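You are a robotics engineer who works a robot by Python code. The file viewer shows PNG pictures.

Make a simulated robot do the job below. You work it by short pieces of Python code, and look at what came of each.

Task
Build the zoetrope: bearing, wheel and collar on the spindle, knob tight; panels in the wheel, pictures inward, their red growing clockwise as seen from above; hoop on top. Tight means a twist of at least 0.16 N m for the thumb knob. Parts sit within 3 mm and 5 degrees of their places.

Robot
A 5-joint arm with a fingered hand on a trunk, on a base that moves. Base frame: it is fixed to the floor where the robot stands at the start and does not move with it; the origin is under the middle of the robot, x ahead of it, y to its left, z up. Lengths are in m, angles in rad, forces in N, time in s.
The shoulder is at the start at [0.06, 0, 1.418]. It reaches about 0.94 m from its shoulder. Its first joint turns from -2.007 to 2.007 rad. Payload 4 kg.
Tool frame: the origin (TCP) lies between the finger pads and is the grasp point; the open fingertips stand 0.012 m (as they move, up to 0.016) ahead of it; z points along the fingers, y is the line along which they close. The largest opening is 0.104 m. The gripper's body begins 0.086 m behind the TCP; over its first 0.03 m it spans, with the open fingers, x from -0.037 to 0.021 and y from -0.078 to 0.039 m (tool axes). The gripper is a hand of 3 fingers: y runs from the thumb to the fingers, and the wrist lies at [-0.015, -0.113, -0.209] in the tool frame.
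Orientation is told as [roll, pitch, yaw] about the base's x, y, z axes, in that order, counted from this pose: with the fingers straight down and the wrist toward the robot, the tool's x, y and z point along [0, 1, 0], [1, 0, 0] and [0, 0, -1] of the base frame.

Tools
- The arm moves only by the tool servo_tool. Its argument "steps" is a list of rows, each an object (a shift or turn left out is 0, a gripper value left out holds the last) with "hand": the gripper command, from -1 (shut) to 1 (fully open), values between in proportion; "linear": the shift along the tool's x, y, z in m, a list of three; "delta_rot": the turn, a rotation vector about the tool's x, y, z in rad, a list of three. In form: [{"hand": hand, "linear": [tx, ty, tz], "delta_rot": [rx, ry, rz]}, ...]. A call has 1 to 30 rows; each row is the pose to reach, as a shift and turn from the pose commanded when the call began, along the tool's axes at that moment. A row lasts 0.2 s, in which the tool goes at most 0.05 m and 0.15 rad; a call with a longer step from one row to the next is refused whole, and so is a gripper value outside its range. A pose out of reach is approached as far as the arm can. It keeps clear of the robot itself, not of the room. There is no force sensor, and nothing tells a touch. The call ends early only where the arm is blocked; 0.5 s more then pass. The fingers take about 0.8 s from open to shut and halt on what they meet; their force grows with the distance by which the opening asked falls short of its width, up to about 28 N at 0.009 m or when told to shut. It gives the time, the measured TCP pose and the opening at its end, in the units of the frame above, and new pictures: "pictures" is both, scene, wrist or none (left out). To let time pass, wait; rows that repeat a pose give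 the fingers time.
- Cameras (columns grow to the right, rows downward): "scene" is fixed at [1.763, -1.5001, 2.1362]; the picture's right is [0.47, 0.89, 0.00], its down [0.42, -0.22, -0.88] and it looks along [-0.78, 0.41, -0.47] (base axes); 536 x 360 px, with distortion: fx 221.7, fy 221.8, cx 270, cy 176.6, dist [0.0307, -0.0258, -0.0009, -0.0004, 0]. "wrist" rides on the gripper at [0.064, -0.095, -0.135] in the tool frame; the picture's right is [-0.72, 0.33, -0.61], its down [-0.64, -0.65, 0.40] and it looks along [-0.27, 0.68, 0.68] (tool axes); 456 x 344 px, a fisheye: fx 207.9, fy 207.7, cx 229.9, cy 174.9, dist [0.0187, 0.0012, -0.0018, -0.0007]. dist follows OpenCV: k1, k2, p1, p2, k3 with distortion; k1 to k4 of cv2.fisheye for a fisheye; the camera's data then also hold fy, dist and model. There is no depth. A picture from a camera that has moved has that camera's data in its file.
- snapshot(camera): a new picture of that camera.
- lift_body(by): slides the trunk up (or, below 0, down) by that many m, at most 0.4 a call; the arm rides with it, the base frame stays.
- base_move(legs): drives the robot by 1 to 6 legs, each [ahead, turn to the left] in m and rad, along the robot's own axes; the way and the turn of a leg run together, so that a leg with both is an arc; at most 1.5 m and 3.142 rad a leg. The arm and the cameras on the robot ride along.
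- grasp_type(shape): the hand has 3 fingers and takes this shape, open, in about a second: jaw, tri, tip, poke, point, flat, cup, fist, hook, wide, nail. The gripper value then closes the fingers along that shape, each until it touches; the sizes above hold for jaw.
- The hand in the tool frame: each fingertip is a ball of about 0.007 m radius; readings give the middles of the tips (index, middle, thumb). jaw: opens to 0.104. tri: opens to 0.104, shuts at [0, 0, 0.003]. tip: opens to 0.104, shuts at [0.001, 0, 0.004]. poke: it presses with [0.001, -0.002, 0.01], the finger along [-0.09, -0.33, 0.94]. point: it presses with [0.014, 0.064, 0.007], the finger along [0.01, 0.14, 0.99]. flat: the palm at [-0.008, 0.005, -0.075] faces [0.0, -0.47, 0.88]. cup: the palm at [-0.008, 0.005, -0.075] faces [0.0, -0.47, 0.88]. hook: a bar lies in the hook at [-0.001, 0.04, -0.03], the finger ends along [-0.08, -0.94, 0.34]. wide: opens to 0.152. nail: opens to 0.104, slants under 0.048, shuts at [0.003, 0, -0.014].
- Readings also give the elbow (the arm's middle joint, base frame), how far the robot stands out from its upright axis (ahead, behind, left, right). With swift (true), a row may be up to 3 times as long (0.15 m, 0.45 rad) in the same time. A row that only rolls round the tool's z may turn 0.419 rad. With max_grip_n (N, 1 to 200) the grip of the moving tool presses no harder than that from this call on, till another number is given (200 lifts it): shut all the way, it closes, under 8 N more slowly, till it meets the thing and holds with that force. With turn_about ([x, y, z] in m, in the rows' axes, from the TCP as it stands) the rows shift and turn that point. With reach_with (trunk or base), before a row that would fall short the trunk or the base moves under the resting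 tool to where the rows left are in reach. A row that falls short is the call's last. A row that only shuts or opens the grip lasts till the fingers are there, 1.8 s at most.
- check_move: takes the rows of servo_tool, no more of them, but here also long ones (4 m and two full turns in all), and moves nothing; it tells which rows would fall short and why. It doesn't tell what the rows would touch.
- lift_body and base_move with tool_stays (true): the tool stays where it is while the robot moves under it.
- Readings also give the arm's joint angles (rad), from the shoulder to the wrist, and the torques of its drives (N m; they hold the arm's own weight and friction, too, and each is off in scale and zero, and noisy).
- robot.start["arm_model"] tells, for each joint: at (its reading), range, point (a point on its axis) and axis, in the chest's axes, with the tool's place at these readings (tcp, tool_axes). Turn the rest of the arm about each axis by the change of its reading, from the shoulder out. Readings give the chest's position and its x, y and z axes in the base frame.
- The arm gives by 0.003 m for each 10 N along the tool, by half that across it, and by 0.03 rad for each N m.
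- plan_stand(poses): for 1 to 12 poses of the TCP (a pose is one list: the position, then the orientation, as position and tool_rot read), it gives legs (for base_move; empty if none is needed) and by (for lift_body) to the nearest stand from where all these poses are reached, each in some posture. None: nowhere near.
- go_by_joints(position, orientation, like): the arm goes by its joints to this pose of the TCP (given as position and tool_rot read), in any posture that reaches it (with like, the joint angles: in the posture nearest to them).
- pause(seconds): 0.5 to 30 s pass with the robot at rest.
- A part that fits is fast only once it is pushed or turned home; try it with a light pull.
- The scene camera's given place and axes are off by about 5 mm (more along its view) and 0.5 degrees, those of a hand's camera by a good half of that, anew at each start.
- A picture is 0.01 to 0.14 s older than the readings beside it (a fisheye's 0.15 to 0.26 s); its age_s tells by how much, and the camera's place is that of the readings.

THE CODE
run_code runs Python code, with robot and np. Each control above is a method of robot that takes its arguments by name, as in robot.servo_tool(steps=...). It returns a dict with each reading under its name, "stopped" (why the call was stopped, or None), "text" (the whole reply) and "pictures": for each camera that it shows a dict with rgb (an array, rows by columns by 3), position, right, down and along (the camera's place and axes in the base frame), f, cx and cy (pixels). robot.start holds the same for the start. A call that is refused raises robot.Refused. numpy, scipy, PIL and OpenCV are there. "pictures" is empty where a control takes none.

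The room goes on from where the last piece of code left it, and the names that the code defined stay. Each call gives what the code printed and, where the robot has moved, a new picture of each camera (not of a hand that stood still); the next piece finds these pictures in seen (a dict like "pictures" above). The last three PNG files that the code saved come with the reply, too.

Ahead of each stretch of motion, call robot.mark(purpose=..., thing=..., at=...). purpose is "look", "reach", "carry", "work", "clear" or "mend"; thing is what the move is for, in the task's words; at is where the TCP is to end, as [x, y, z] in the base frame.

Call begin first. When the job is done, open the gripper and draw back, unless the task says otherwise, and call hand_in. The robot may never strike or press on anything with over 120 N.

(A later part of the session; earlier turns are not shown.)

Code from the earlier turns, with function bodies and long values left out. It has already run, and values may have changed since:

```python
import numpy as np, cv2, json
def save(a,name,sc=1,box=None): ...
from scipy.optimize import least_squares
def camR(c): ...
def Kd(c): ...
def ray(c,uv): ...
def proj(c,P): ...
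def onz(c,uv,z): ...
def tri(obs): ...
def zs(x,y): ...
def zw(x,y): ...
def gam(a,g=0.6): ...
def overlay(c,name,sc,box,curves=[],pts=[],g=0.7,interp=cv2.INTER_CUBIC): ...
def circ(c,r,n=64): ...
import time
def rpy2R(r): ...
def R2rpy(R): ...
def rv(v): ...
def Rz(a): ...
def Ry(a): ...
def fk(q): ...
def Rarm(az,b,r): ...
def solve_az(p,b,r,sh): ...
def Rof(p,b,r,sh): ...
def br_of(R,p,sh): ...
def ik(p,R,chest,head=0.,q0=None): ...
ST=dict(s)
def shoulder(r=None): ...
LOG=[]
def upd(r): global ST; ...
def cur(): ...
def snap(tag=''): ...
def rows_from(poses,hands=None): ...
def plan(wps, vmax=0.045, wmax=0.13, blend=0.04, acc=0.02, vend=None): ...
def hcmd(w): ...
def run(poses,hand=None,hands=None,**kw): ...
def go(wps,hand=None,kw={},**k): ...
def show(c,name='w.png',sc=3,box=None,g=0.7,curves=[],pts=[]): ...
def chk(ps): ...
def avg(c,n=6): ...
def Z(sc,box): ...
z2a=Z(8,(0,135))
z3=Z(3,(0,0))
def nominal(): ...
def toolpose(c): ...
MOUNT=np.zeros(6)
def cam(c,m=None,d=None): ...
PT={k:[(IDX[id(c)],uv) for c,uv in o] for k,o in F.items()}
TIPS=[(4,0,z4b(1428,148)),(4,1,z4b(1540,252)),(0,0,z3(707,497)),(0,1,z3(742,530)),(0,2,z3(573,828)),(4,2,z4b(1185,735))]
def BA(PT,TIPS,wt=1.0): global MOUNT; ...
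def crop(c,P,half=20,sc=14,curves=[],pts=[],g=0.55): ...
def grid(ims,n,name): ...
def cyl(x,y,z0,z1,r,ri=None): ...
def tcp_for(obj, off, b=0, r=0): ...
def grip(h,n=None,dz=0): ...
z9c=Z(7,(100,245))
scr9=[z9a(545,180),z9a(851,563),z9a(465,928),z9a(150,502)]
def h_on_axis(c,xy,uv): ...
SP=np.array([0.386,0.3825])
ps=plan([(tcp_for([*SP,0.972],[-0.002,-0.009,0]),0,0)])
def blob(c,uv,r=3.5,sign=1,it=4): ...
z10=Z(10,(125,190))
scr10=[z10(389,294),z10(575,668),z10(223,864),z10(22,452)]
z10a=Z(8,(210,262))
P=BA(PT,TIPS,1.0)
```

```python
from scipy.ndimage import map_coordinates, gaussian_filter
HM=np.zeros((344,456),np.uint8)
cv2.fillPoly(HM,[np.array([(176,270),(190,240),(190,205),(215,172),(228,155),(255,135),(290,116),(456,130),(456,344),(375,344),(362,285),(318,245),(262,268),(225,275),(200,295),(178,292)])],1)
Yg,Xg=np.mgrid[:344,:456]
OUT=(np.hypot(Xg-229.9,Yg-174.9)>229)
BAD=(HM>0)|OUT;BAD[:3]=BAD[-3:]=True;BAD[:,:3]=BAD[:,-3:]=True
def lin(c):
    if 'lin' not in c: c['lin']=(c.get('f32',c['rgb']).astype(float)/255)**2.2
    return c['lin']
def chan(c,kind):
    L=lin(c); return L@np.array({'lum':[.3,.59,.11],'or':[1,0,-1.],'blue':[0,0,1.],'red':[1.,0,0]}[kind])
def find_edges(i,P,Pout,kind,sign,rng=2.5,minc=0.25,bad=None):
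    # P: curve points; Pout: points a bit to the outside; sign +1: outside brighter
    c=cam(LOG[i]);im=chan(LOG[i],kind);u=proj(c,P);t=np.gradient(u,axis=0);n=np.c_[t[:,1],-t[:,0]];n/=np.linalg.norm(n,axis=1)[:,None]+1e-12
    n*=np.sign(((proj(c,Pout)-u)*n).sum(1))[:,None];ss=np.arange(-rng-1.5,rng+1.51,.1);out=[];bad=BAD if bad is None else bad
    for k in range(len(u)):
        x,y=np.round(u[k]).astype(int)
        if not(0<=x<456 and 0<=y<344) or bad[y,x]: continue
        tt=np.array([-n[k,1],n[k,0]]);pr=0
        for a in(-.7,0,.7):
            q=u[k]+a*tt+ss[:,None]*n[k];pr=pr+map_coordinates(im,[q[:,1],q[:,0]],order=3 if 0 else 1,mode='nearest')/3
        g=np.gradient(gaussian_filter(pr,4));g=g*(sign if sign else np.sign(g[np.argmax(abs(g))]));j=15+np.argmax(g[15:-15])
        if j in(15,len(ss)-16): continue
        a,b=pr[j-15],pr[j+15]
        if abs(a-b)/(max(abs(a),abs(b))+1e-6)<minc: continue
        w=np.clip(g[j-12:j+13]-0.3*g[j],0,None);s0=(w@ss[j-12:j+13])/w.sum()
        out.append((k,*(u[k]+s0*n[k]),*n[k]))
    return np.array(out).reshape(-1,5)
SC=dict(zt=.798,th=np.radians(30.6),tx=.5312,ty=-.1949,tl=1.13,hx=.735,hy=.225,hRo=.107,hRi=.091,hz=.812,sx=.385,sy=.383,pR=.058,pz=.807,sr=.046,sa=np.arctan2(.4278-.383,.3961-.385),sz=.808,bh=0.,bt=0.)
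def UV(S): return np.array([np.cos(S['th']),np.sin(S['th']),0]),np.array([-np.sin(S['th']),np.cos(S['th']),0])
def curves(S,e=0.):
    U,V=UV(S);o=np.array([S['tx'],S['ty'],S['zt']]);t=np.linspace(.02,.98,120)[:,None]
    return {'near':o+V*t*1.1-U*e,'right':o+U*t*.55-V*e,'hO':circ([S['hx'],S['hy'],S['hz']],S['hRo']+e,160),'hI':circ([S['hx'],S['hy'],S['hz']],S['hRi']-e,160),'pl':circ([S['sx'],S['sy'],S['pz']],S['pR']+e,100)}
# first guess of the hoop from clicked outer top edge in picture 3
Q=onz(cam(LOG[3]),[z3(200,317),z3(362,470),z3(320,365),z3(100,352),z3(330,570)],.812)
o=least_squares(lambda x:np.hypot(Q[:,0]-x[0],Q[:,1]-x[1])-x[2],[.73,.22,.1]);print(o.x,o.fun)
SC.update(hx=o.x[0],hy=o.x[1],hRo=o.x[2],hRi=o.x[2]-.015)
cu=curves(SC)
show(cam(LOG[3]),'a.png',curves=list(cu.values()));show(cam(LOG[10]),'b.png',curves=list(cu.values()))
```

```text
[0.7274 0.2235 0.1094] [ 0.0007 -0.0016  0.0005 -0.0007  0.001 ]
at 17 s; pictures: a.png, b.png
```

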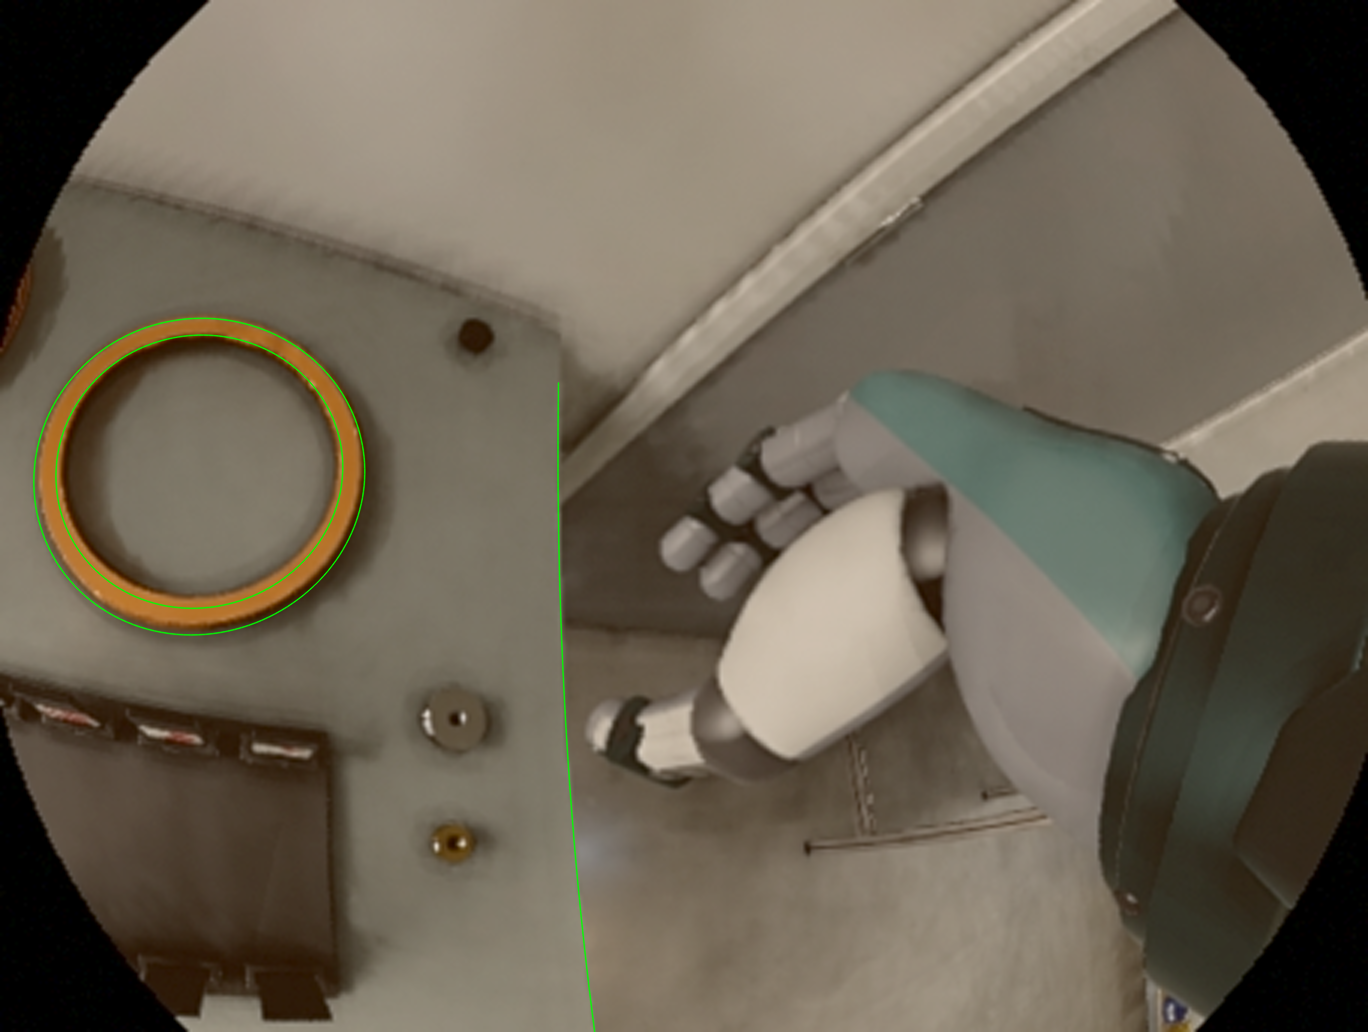

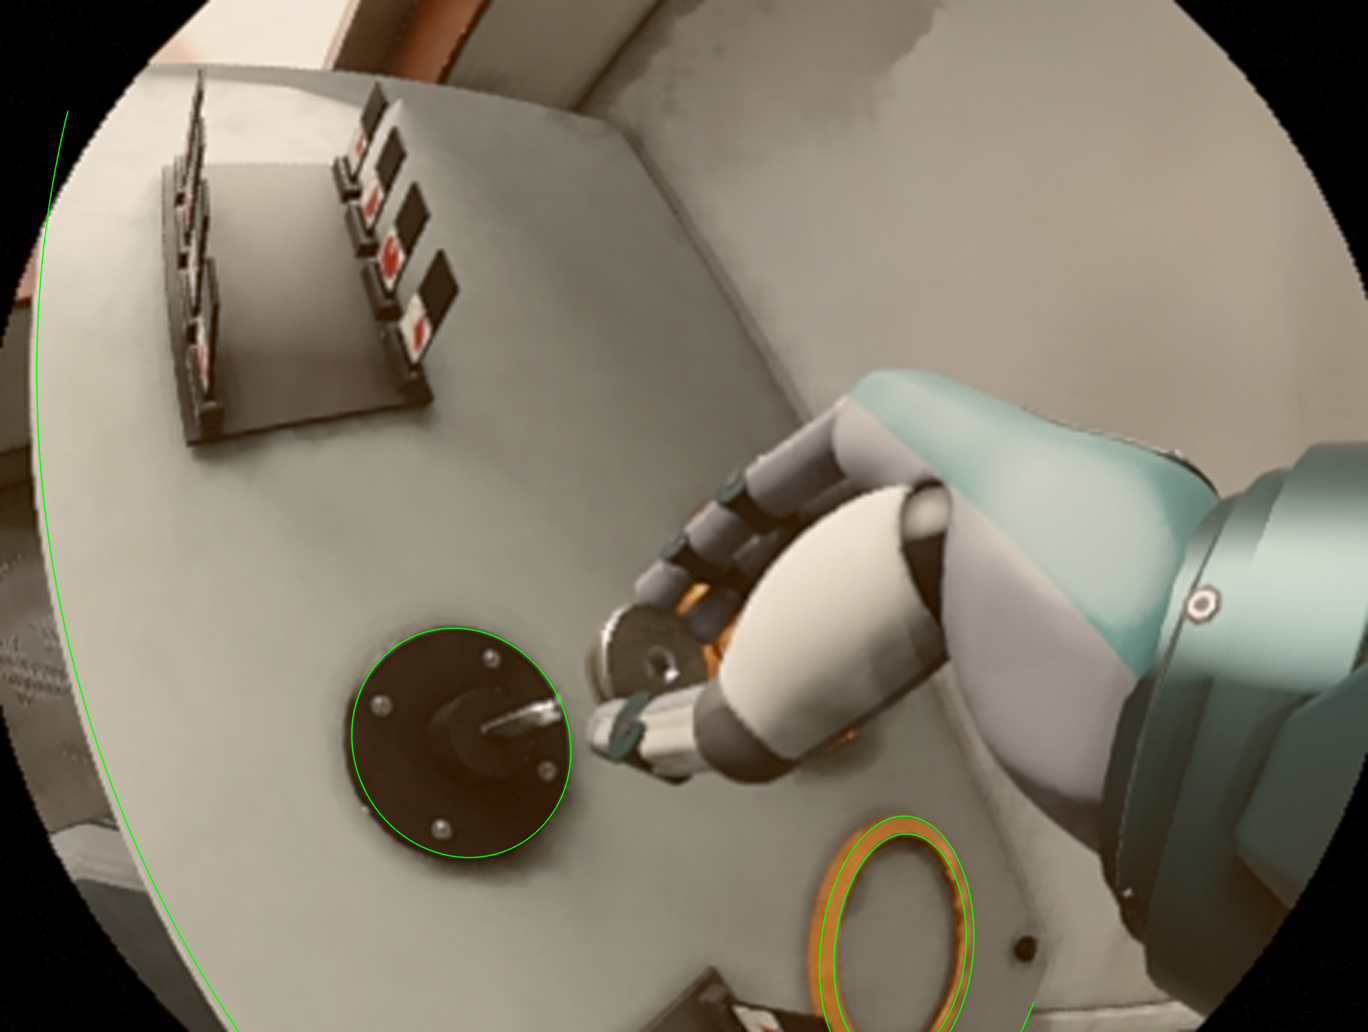

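```python
Q=onz(cam(LOG[3]),[z3(200,317),z3(362,470),z3(320,365),z3(100,352),z3(41,470)],.812);Qi=onz(cam(LOG[3]),[z3(195,594),z3(100,560),z3(290,560)],.812)
o=least_squares(lambda x:np.hypot(Q[:,0]-x[0],Q[:,1]-x[1])-x[2],[.73,.22,.1]);ri=np.hypot(*(Qi[:,:2]-o.x[:2]).T);print(o.x,o.fun,ri)
SC.update(hx=o.x[0],hy=o.x[1],hRo=o.x[2],hRi=ri.mean())
ED=[]
def collect(spec,rng=2.5):
    out=[];cu=curves(SC);co=curves(SC,.003)
    for name,ids in spec.items():
        for i in ids:
            kind,sg,mc={'hO':('or',-1,.4),'hI':('or',-1,.4),'pl':('lum',1,.5),'near':('lum',-1,.3),'right':('lum',0,.2)}[name]
            E=find_edges(i,cu[name],co[name],kind,sg,rng,mc)
            if len(E)==0: continue
            k=E[:,0].astype(int);nrm=(co[name]-cu[name])[k];nrm/=np.linalg.norm(nrm,axis=1)[:,None];v=cam(LOG[i])['position']-cu[name][k];v/=np.linalg.norm(v,axis=1)[:,None]
            E=E[(nrm*v).sum(1)<0.02]
            if len(E)>4: out.append((i,name,E))
    return out
def BA2(PT,TIPS,ED,free,verbose=True):
    global MOUNT
    ks=[k for k in PT if not k.startswith('screw')];ids=sorted({i for o in PT.values() for i,_ in o}|{e[0] for e in ED})
    n=len(ids);x0=np.r_[MOUNT,np.concatenate([LOG[i].get('d',np.zeros(6)) for i in ids]),[SC[k] for k in free],np.concatenate([tri([(cam(LOG[i]),uv) for i,uv in PT[k]])[0] for k in ks])]
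    allk=ks+['screw%d'%k for k in range(4)]
    ob={i:([j for j,k in enumerate(allk) for ii,uv in PT[k] if ii==i],np.array([uv for k in allk for ii,uv in PT[k] if ii==i]).reshape(-1,2)) for i in ids}
    sig=np.array([.15 if k.startswith('screw') else .4 for k in allk])
    def un(x):
        S=dict(SC);S.update(zip(free,x[6+6*n:6+6*n+len(free)]));a=S['sa']-np.arange(4)*np.pi/2
        return x[:6],x[6:6+6*n].reshape(-1,6),S,np.vstack([x[6+6*n+len(free):].reshape(-1,3),np.c_[S['sx']+S['sr']*np.cos(a),S['sy']+S['sr']*np.sin(a),0*a+S['sz']]])
    def f(x,parts=False):
        m,D,S,Pp=un(x);cs={i:cam(LOG[i],m,D[j]) for j,i in enumerate(ids)};cu=curves(S)
        r=[m/np.r_[[.003]*3,[.005]*3],(D/np.r_[[.0006]*3,[.0018]*3]).ravel(),[S['bh']/.2,S['bt']/.2]]
        for i,(js,uv) in ob.items():
            if js: r.append(((np.atleast_2d(proj(cs[i],Pp[js]))-uv)/sig[js][:,None]).ravel())
        for i,j,uv in TIPS:
            c=cam(LOG[i],m); r.append((proj(c,c['p']+c['R']@c['tips'][j])-uv)/1.5)
        pe=[]
        for i,name,E in ED:
            e=((proj(cs[i],cu[name][E[:,0].astype(int)])-E[:,1:3])*E[:,3:5]).sum(1)+(S['bh'] if name[0]=='h' else 0);pe.append(e)
            r.append(e/0.15*min(1,np.sqrt(6/len(e))))
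        return pe if parts else np.concatenate(r)
    o=least_squares(f,x0,loss='soft_l1',x_scale='jac',max_nfev=25);m,D,S,Pp=un(o.x);MOUNT=m;SC.update(S)
    sd=np.sqrt(np.diag(np.linalg.pinv(o.jac.T@o.jac)))
    for j,i in enumerate(ids): LOG[i]['d']=D[j]
    if verbose:
        print('mount',m,'sd',sd[:6],'cost',o.cost,len(o.fun));print(np.c_[ids,D]);print({k:(round(float(S[k]),4),round(float(s_),4)) for k,s_ in zip(free,sd[6+6*n:])})
        print([(i,nm,len(E),round(e.mean(),2),round(e.std(),2)) for (i,nm,E),e in zip(ED,f(o.x,True))])
    return dict(zip(allk,Pp))
spec={'hO':[2,3,4,5,8,9,10],'hI':[2,3,4,5,8,9,10],'pl':[9,10],'near':[2,10],'right':[0,1,2,3,4,5,8]}
free=['zt','th','tx','ty','hx','hy','hRo','hRi','hz','sx','sy','pR','pz','sr','sa','sz','bh']
t0=time.time()
for it in range(2):
    ED=collect(spec,3 if it==0 else 1.5);P=BA2(PT,TIPS,ED,free,it==1)
print(time.time()-t0)
for k in P: print(k,P[k])
```

```text
[0.7313 0.2252 0.1065] [-0.0002  0.0003 -0.0003  0.0005 -0.0003] [0.0905 0.0922 0.0908]
mount [-0.0025 -0.0011 -0.0001 -0.0008 -0.0041  0.    ] sd [0.0007 0.0007 0.0009 0.0013 0.001  0.0018] cost 135.99337469859657 1744
[[ 0.      0.0002  0.0001  0.0004  0.002   0.0004  0.0014]
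 [ 1.     -0.0004  0.0003  0.0001  0.0006 -0.0013 -0.0002]
 [ 2.     -0.001  -0.0012  0.0014 -0.0004  0.0007 -0.0001]
 [ 3.      0.0005  0.0005 -0.0008 -0.0001  0.0025  0.0001]
 [ 4.     -0.      0.0001 -0.0004 -0.0004 -0.0011  0.0006]
 [ 5.      0.0001 -0.0001 -0.0007 -0.0007 -0.0006 -0.0017]
 [ 8.      0.0001  0.0001 -0.     -0.0004 -0.0006 -0.0013]
 [ 9.     -0.0007 -0.0009  0.0004 -0.0006  0.0005  0.0009]
 [10.      0.0011  0.0002  0.      0.0014 -0.0013  0.0012]]
{'zt': (0.799, 0.0013), 'th': (0.5332, 0.0019), 'tx': (0.5279, 0.0009), 'ty': (-0.1966, 0.0012), 'hx': (0.7295, 0.001), 'hy': (0.2254, 0.0008), 'hRo': (0.1063, 0.0003), 'hRi': (0.0923, 0.0003), 'hz': (0.812, 0.0012), 'sx': (0.3851, 0.001), 'sy': (0.3821, 0.0008), 'pR': (0.0607, 0.0004), 'pz': (0.8046, 0.0019), 'sr': (0.0458, 0.0002), 'sa': (1.3199, 0.0031), 'sz': (0.8092, 0.0018), 'bh': (-0.1239, 0.1009)}
[(2, 'hO', 100, np.float64(0.03), np.float64(0.08)), (3, 'hO', 110, np.float64(0.0), np.float64(0.12)), (4, 'hO', 68, np.float64(-0.02), np.float64(0.07)), (5, 'hO', 50, np.float64(-0.02), np.float64(0.07)), (8, 'hO', 62, np.float64(-0.0), np.float64(0.09)), (9, 'hO', 21, np.float64(0.03), np.float64(0.08)), (10, 'hO', 61, np.float64(0.01), np.float64(0.23)), (2, 'hI', 67, np.float64(-0.05), np.float64(0.11)), (3, 'hI', 59, np.float64(-0.01), np.float64(0.08)), (4, 'hI', 52, np.float64(-0.0), np.float64(0.08)), (5, 'hI', 39, np.float64(0.0), np.float64(0.08)), (8, 'hI', 46, np.float64(0.01), np.float64(0.07)), (9, 'hI', 8, np.float64(0.03), np.float64(0.04)), (10, 'hI', 54, np.float64(0.02), np.float64(0.07)), (9, 'pl', 61, np.float64(0.06), np.float64(0.4)), (10, 'pl', 35, np.float64(0.12), np.float64(0.47)), (2, 'near', 28, np.float64(0.03), np.float64(0.29)), (10, 'near', 39, np.float64(-0.0), np.float64(0.12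)), (0, 'right', 101, np.float64(-0.03), np.float64(0.1)), (1, 'right', 109, np.float64(0.0), np.float64(0.07)), (2, 'right', 66, np.float64(-0.01), np.float64(0.24)), (3, 'right', 77, np.float64(-0.03), np.float64(0.32)), (4, 'right', 60, np.float64(0.02), np.float64(0.13)), (5, 'right', 49, np.float64(0.01), np.float64(0.09)), (8, 'right', 58, np.float64(0.0), np.float64(0.16))]
16.00270438194275
bearing hole [ 0.7017 -0.0006  0.8103]
collar hole [ 0.635  -0.0344  0.8133]
knob [0.9601 0.1559 0.8077]
rear R top R [0.6318 0.0622 0.8914]
rear R top L [0.617  0.0875 0.8913]
rear R pic TR [0.6299 0.0609 0.8581]
rear R pic TL [0.6148 0.0869 0.8575]
rear R pic BR [0.6287 0.0605 0.8287]
rear R pic BL [0.6136 0.0863 0.8292]
front R top R [0.5275 0.0014 0.8928]
plate corner [ 0.5227 -0.0177  0.8036]
table corner [ 0.5302 -0.1948  0.7985]
foot [ 1.1195 -1.1207  0.0081]
plate far L [0.5352 0.2518 0.8029]
plate near L [0.4087 0.1751 0.8045]
rear L top L [0.5316 0.2338 0.8915]
rear L top R [0.5465 0.2075 0.8911]
rear L pic TL [0.5295 0.2322 0.8557]
rear L pic BL [0.5287 0.2319 0.8259]
rear L pic TR [0.5438 0.2058 0.8591]
rear L pic BR [0.5438 0.2053 0.8291]
rear 2 top L [0.5606 0.1849 0.8913]
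rear 2 top R [0.5755 0.1592 0.8914]
rack2 corner [0.3443 0.5809 0.7987]
screw0 [0.3964 0.4265 0.8092]
screw1 [0.4294 0.3708 0.8092]
screw2 [0.3737 0.3378 0.8092]
screw3 [0.3408 0.3935 0.8092]
at 17 s; pictures: none, as the robot has not moved
```

```python
c=cam(LOG[10]);Tl=lambda c,Q:c['p']+np.atleast_2d(Q)@c['R'].T
v=c['R'].T@ray(c,z10(953,313));o_=c['R'].T@(c['position']-c['p'])
for z in (-.002,0,.002,.004): print('hole',o_+v*(z-o_[2])/v[2])
# bearing on the table in pictures 5, 7 (top z .8085)
for i,uv in ((5,(517,440)),(7,(482,482))):
    cc=cam(LOG[i]);Q=onz(cc,Z(8,(160,160))(*uv),.8085);print(i,Q,cc['R'].T@(Q-cc['p']))
SP=np.array([SC['sx'],SC['sy']])
spm=lambda:cyl(*SP,.799,.807,.06)+[circ([*SP,.845],.02)]+cyl(*SP,.845,.897,.004)+[circ([*SP,.91],.003)]
b=o_+v*(0.002-o_[2])/v[2]
hb=lambda c,b:[Tl(c,circ(b,.018)),Tl(c,circ(b+[0,0,.009],.018)),Tl(c,circ(b,.005))]
grid([crop(cam(LOG[i]),[*SP,.88],24,14,spm()) for i in (9,10)]+[crop(cam(LOG[i]),Tl(cam(LOG[i]),b)[0],24,14,hb(cam(LOG[i]),b)) for i in (8,10)],2,'a.png')
```

```text
hole [-0.0014 -0.0097 -0.002 ]
hole [-0.0024 -0.0084  0.    ]
hole [-0.0034 -0.0071  0.002 ]
hole [-0.0043 -0.0058  0.004 ]
5 [ 0.7021 -0.002   0.8085] [-0.0048  0.001   0.0024]
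7 [ 0.6975 -0.0014  0.8085] [-0.0039 -0.0049  0.0042]
at 17 s; pictures: a.png
```

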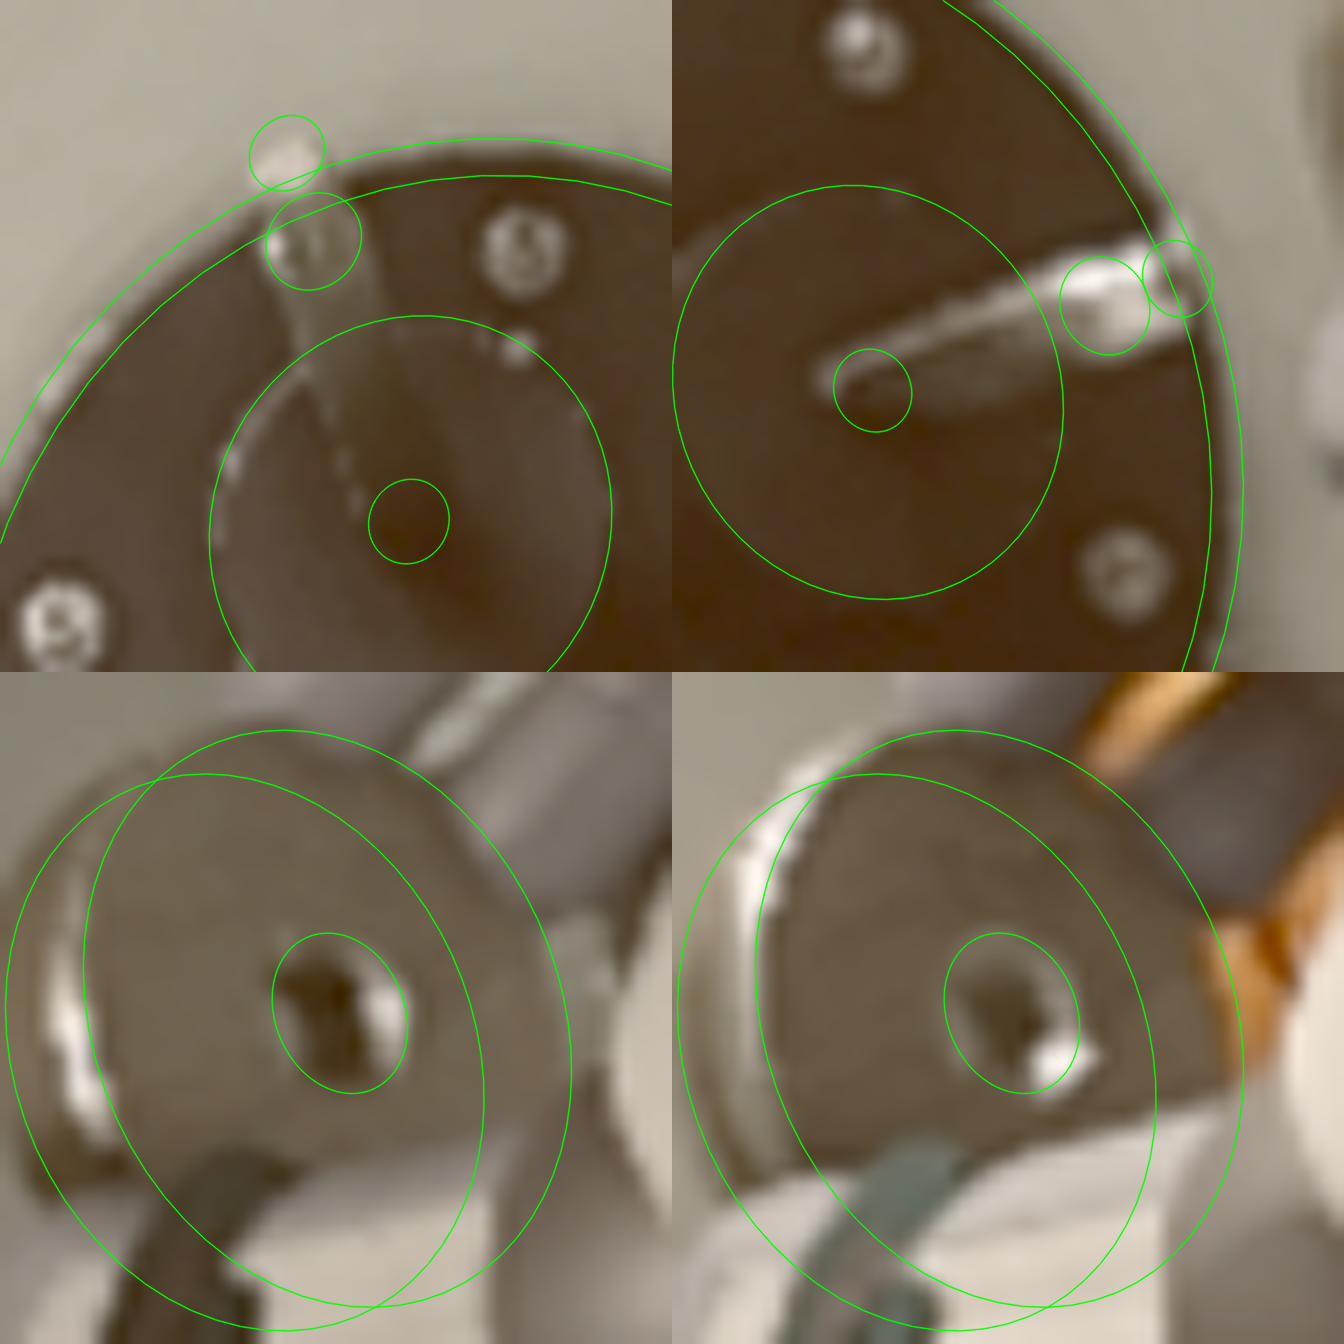

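```python
def screws():
    a=SC['sa']-np.arange(4)*np.pi/2;return np.c_[SC['sx']+SC['sr']*np.cos(a),SC['sy']+SC['sr']*np.sin(a),0*a+SC['sz']]
def localize(c,which=range(4),r=4.8):
    Ps=screws()[list(which)];uv=np.array([blob(c,u,r) for u in proj(cam(c),Ps)])
    def f(d): return np.r_[d/np.r_[[.0006]*3,[.0018]*3],((proj(cam(c,d=d),Ps)-uv)/.15).ravel()]
    o=least_squares(f,np.zeros(6),x_scale=.001,loss='soft_l1');c['d']=o.x;print('loc',o.x,o.fun[6:]*.15);return uv
def goto_obj(target,off,pose=None,b=0,r=0,**k):
    # moves so that the point at tool offset off comes to target; pose: refined present tool pose
    g=tcp_for(target,off,b,r)
    if pose is not None:
        p,R=cur();g=g+((p+R@off)-(pose['p']+pose['R']@off))
    return g
OFF=np.array([-0.003,-0.0077,0.011])
g=goto_obj([*SP,0.917],OFF,cam(LOG[10]))
run(plan([(g,0,0)],vmax=0.025,acc=0.01,vend=0.005))
c=snap('bearing at tip');avg(c);uv=localize(c);cc=cam(c);print(cc['p']+cc['R']@OFF,SP,ST['fingertips'],ST['joint torques'])
show(cc,'a.png',10,(115,190,255,310),g=0.5,curves=spm()+hb(cc,np.array([-0.003,-0.0077,0.001])),pts=screws())
```

```text
at [0.3857 0.3916 0.926 ] err mm [ 0.5  1.1 -2.4] rot err [-0.002  0.003 -0.004] grip 0.0246 t 18.9
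pic 11 bearing at tip [0.3857 0.3916 0.926 ] [0.002 0.003 1.067] 0.0246
frame diff 7.813137494900041
loc [-0.0009 -0.0008 -0.0004 -0.0005  0.0009  0.0002] [ 0.0046 -0.1746 -0.2529  3.6142  0.1586 -0.057  -0.0442  0.0598]
[0.3839 0.3829 0.9152] [0.3851 0.3821] [[0.0055, 0.013, 0.0049], [-0.011, 0.0134, 0.0037], [0.0004, -0.0326, 0.0032]] [0.8, -16.74, 0.4, -3.24, -0.03, -0.8, 0.23]
at 19 s; pictures: scene, wrist, a.png
```

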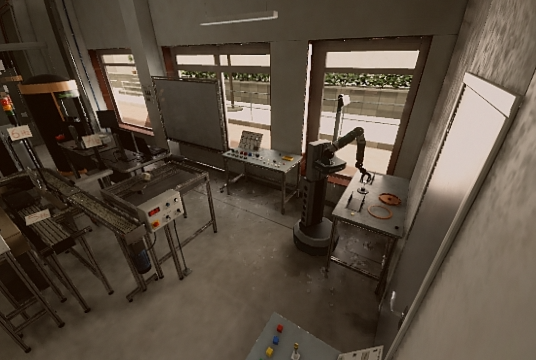

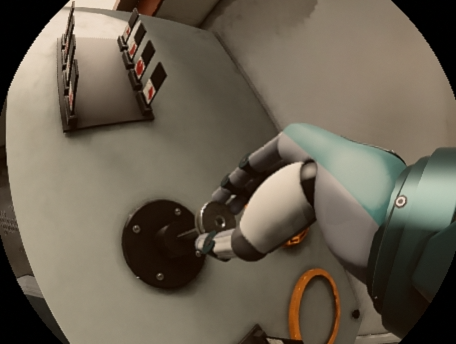

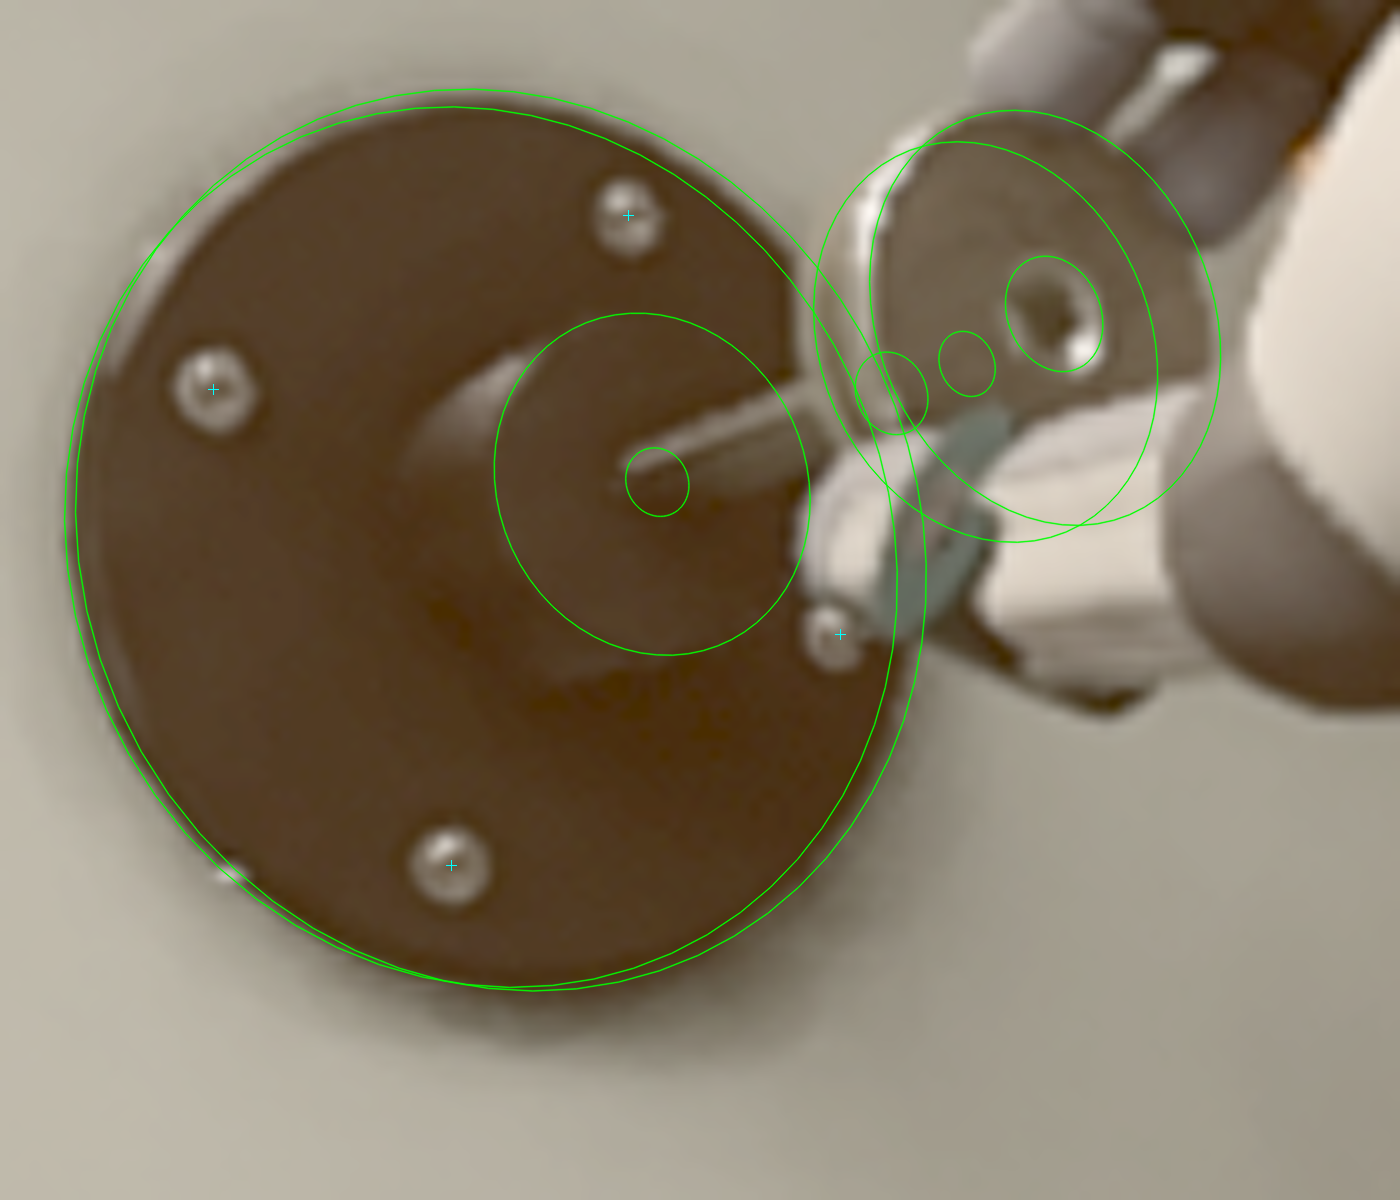

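```python
c['d']=np.zeros(6);localize(c,[0,2,3]);cc=cam(c);print(cc['p']+cc['R']@OFF)
g=goto_obj([*SP,0.913],OFF,cc)
ps=[(g+[0,0,-dz],Rof(g,0,0,shoulder())) for dz in (0,0.002,0.005,0.009,0.014,0.020,0.024)]
run(ps)
c=snap('bearing on rod');avg(c,3);localize(c,[0,2,3]);cc=cam(c);print(cc['p']+cc['R']@OFF,SP,ST['fingertips'],ST['joint torques'])
show(cc,'a.png',10,(125,190,265,310),g=0.5,pts=screws())
```

```text
loc [-0.0009 -0.0007 -0.0002 -0.0006  0.0004  0.0012] [-0.0366 -0.0641  0.0567 -0.0102 -0.0769  0.1147]
[0.3838 0.383  0.9154]
at [0.3865 0.3906 0.8996] err mm [-0.4 -0.1  0. ] rot err [ 0.004 -0.002 -0.004] grip 0.0232 t 20.8
pic 12 bearing on rod [0.3865 0.3906 0.8996] [ 0.    -0.004  1.064] 0.0232
frame diff 1.3165905922752619
loc [-0.0005  0.0001  0.0001 -0.0003  0.0003  0.0009] [-0.0519  0.0008  0.1825  0.0358 -0.1195 -0.0533]
[0.3846 0.3826 0.8889] [0.3851 0.3821] [[0.0055, 0.013, 0.0049], [-0.011, 0.0134, 0.0037], [0.0005, -0.0316, 0.0037]] [0.31, -16.51, 0.24, -3.26, -0.04, -0.89, 0.26]
at 21 s; pictures: scene, wrist, a.png
```

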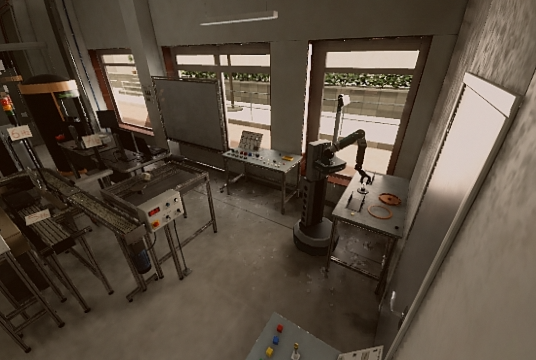

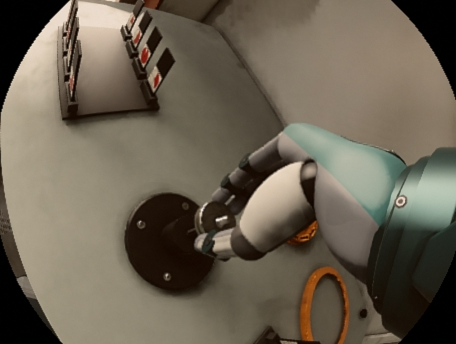

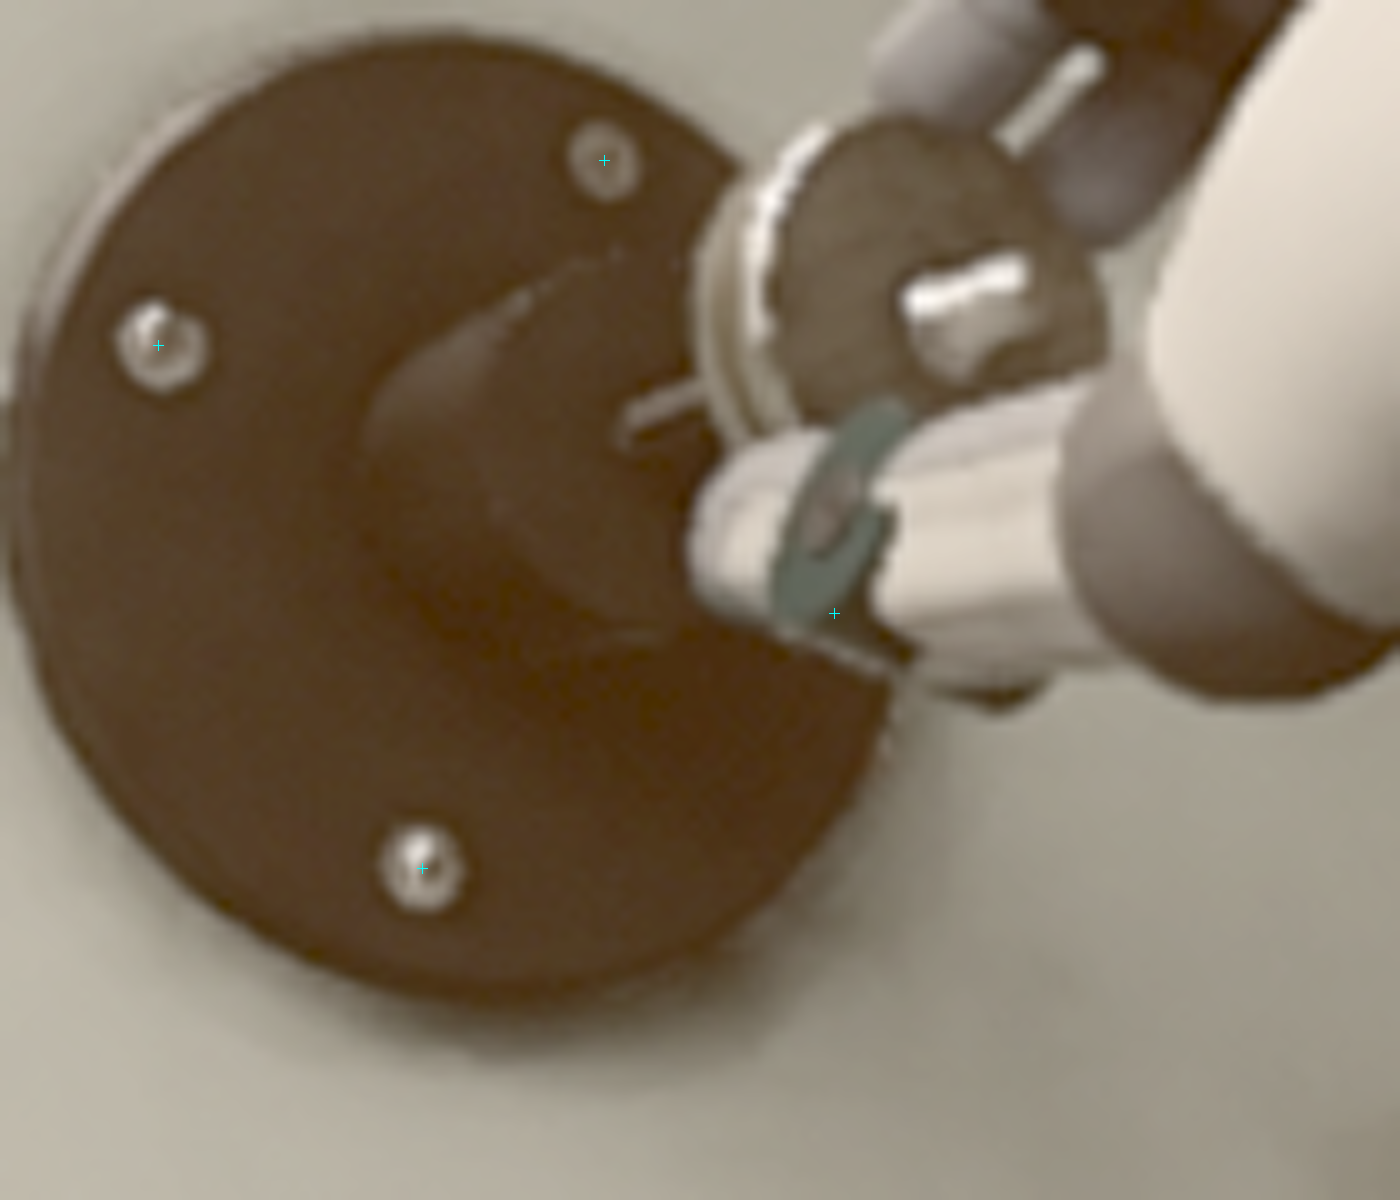

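```python
g=goto_obj([*SP,0.8435],OFF,cc)
run(plan([(g,0,0)],vmax=0.012,acc=0.006,vend=0.002))
c=snap('bearing seated');avg(c,3);cc=cam(c);print(cc['p']+cc['R']@OFF,SP,ST['fingertips'],ST['joint torques'])
show(cc,'a.png',10,(125,170,275,300),g=0.5,pts=screws(),curves=[circ([*SP,.843],.02)])
```

```text
at [0.3876 0.3907 0.8566] err mm [0.7 0.5 2.4] rot err [ 0.003 -0.003  0.002] grip 0.0241 t 22.5
pic 13 bearing seated [0.3876 0.3907 0.8566] [-0.001 -0.004  1.07 ] 0.0241
frame diff 2.18874949000408
[0.3867 0.3821 0.8454] [0.3851 0.3821] [[0.0059, 0.0136, 0.0041], [-0.0108, 0.0128, 0.0041], [0.0006, -0.0325, 0.0036]] [1.01, -15.99, 0.19, -2.14, -0.01, -0.31, 0.16]
at 22 s; pictures: scene, wrist, a.png
```

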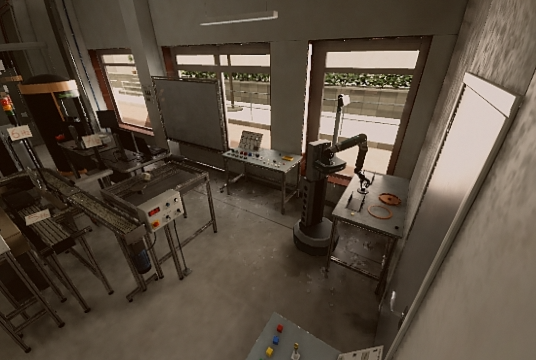

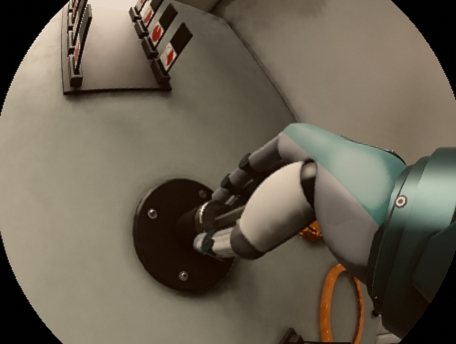

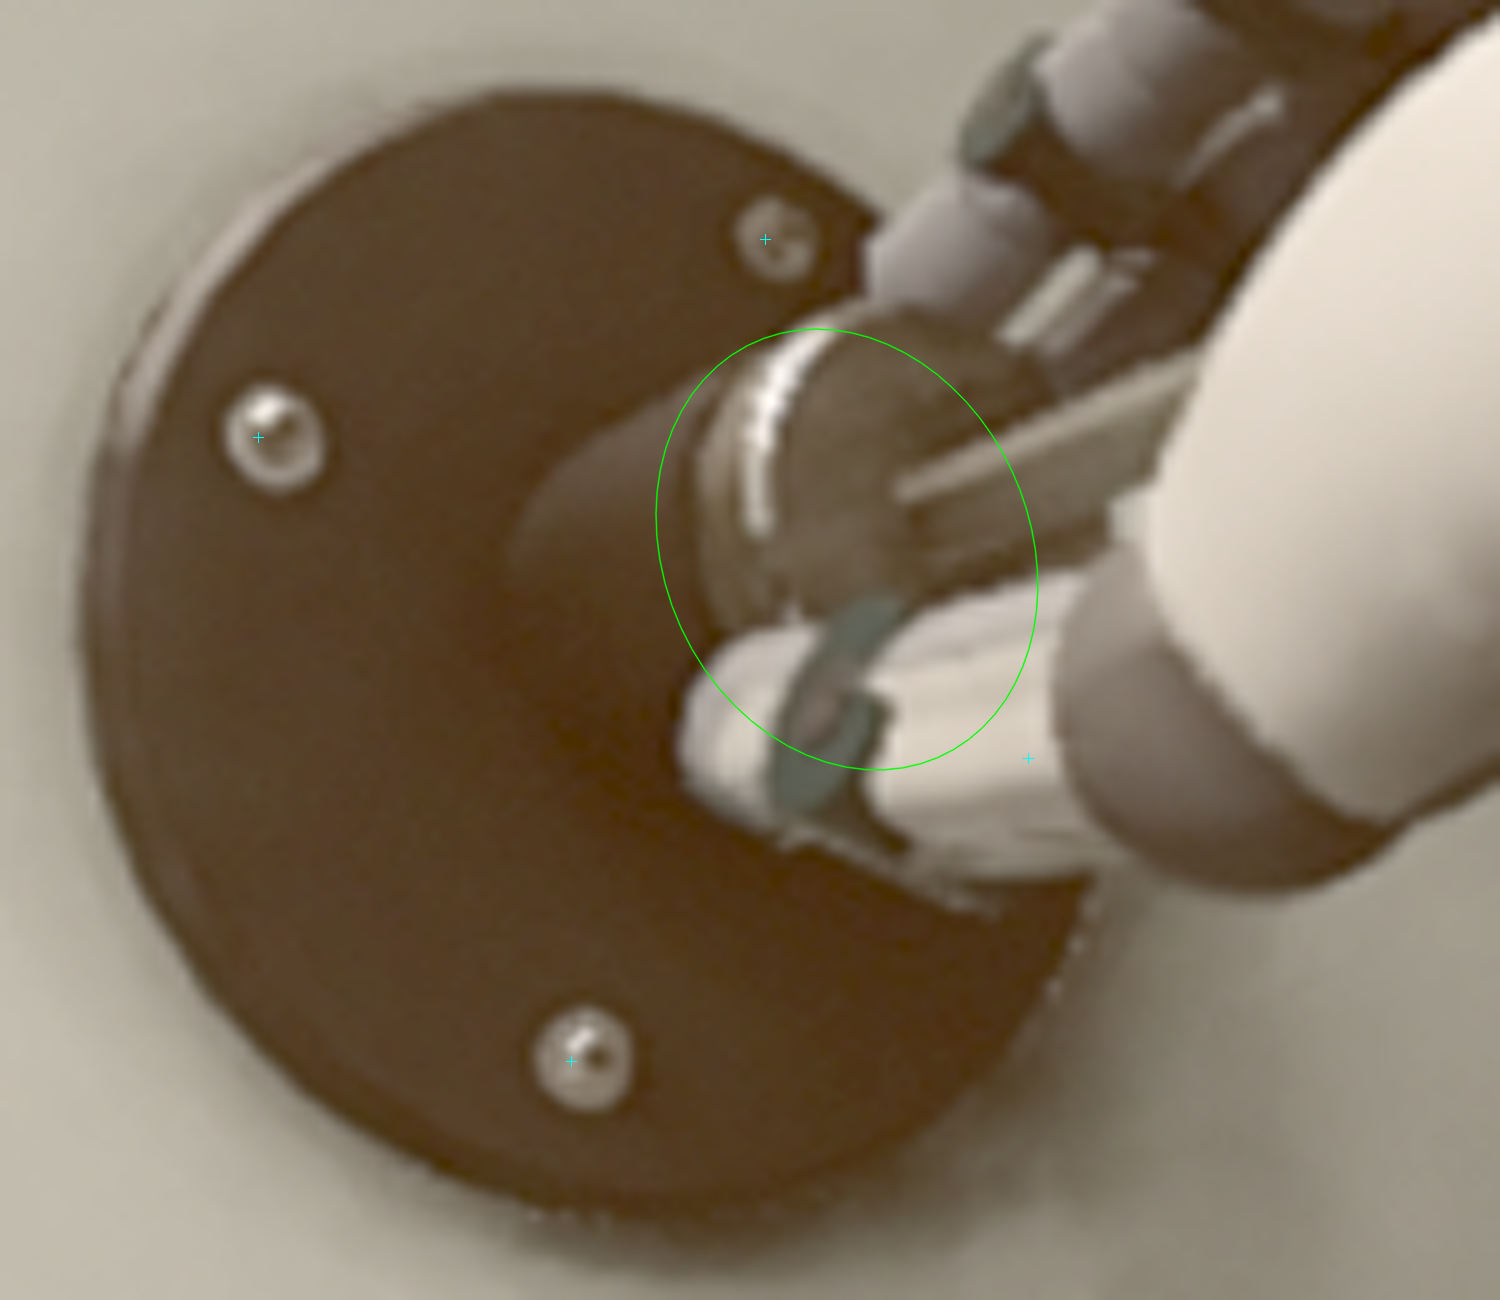

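```python
robot.mark(purpose='clear',thing='bearing',at=[0.39,0.39,0.945])
grip(hcmd(0.062))
p,R=cur()
run(plan([(p+[0,0,0.09],0,0)],vmax=0.04))
c=snap('after bearing');avg(c);localize(c,[0,2,3]);cc=cam(c)
show(cc,'a.png',10,(115,190,255,310),g=0.5,pts=screws(),curves=cyl(*SP,.845,.854,.018))
```

```text
grip 0.0624 [[0.0052, 0.0376, 0.0032], [-0.0111, 0.0379, 0.0037], [0.0001, -0.0398, 0.0028]] [0.3875, 0.389, 0.8551] t 23.7
at [0.3869 0.3886 0.9443] err mm [-0.6 -0.4 -0.8] rot err [-0.002  0.     0.007] grip 0.062 t 25.1
pic 14 after bearing [0.3869 0.3886 0.9443] [-0.001  0.002  1.072] 0.062
frame diff 4.361888854889161
loc [-0.0007  0.0005 -0.0004  0.0006  0.0007 -0.0005] [-0.0507  0.0093 -0.1152 -0.0338  0.1194 -0.0029]
at 25 s; pictures: scene, wrist, a.png
```

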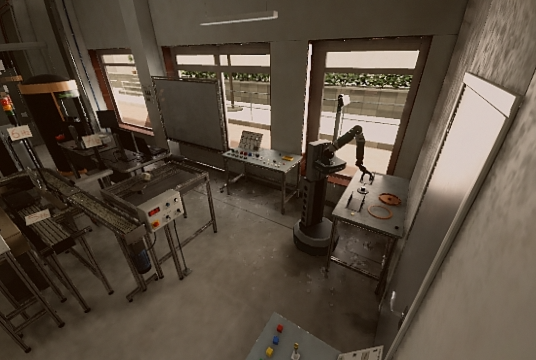

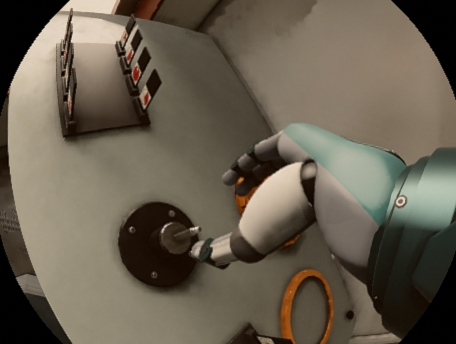

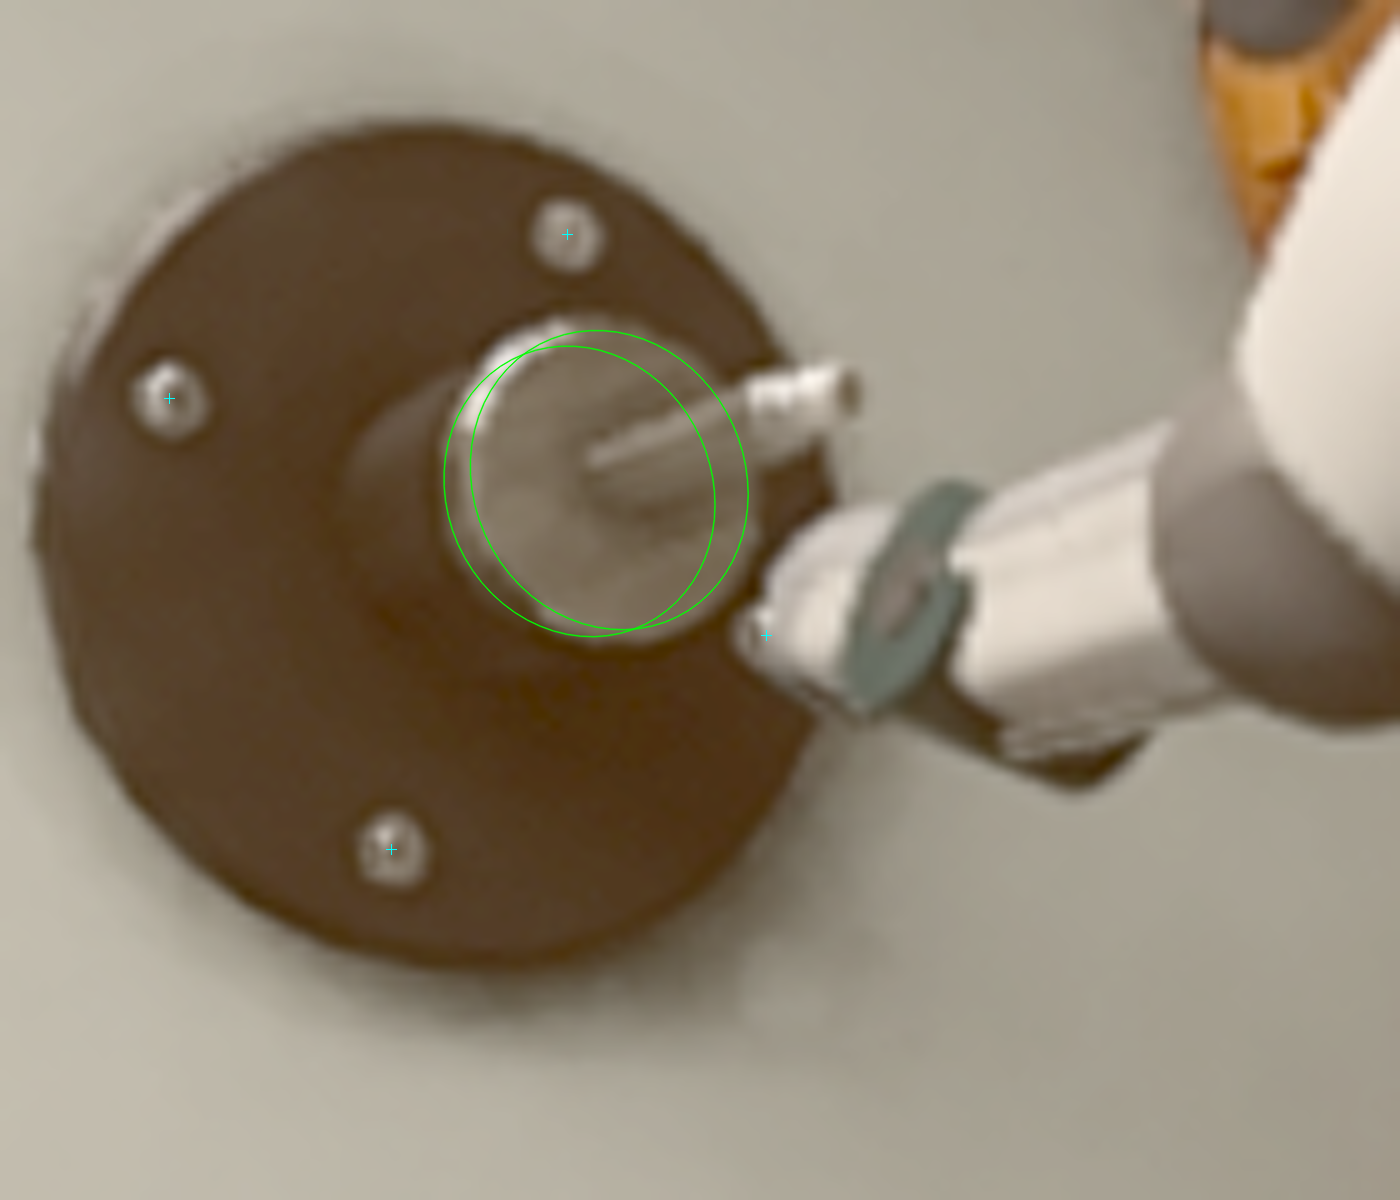

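```python
robot.mark(purpose='reach',thing='wheel',at=[0.63,0.49,0.825])
ps=plan([([0.55,0.44,0.95],0,0),([0.622,0.484,0.905],0,0)])
if chk(ps):
    run(ps);c=snap('over wheel');avg(c);show(cam(c),'a.png',6,(90,130,300,330),g=0.7)
```

```text
at [0.6246 0.4838 0.9042] err mm [ 2.6 -0.2 -0.8] rot err [-0.001  0.001 -0.003] grip 0.062 t 27.1
pic 15 over wheel [0.6246 0.4838 0.9042] [0.    0.001 0.815] 0.062
frame diff 1.4355853903168774
at 27 s; pictures: scene, wrist, a.png
```

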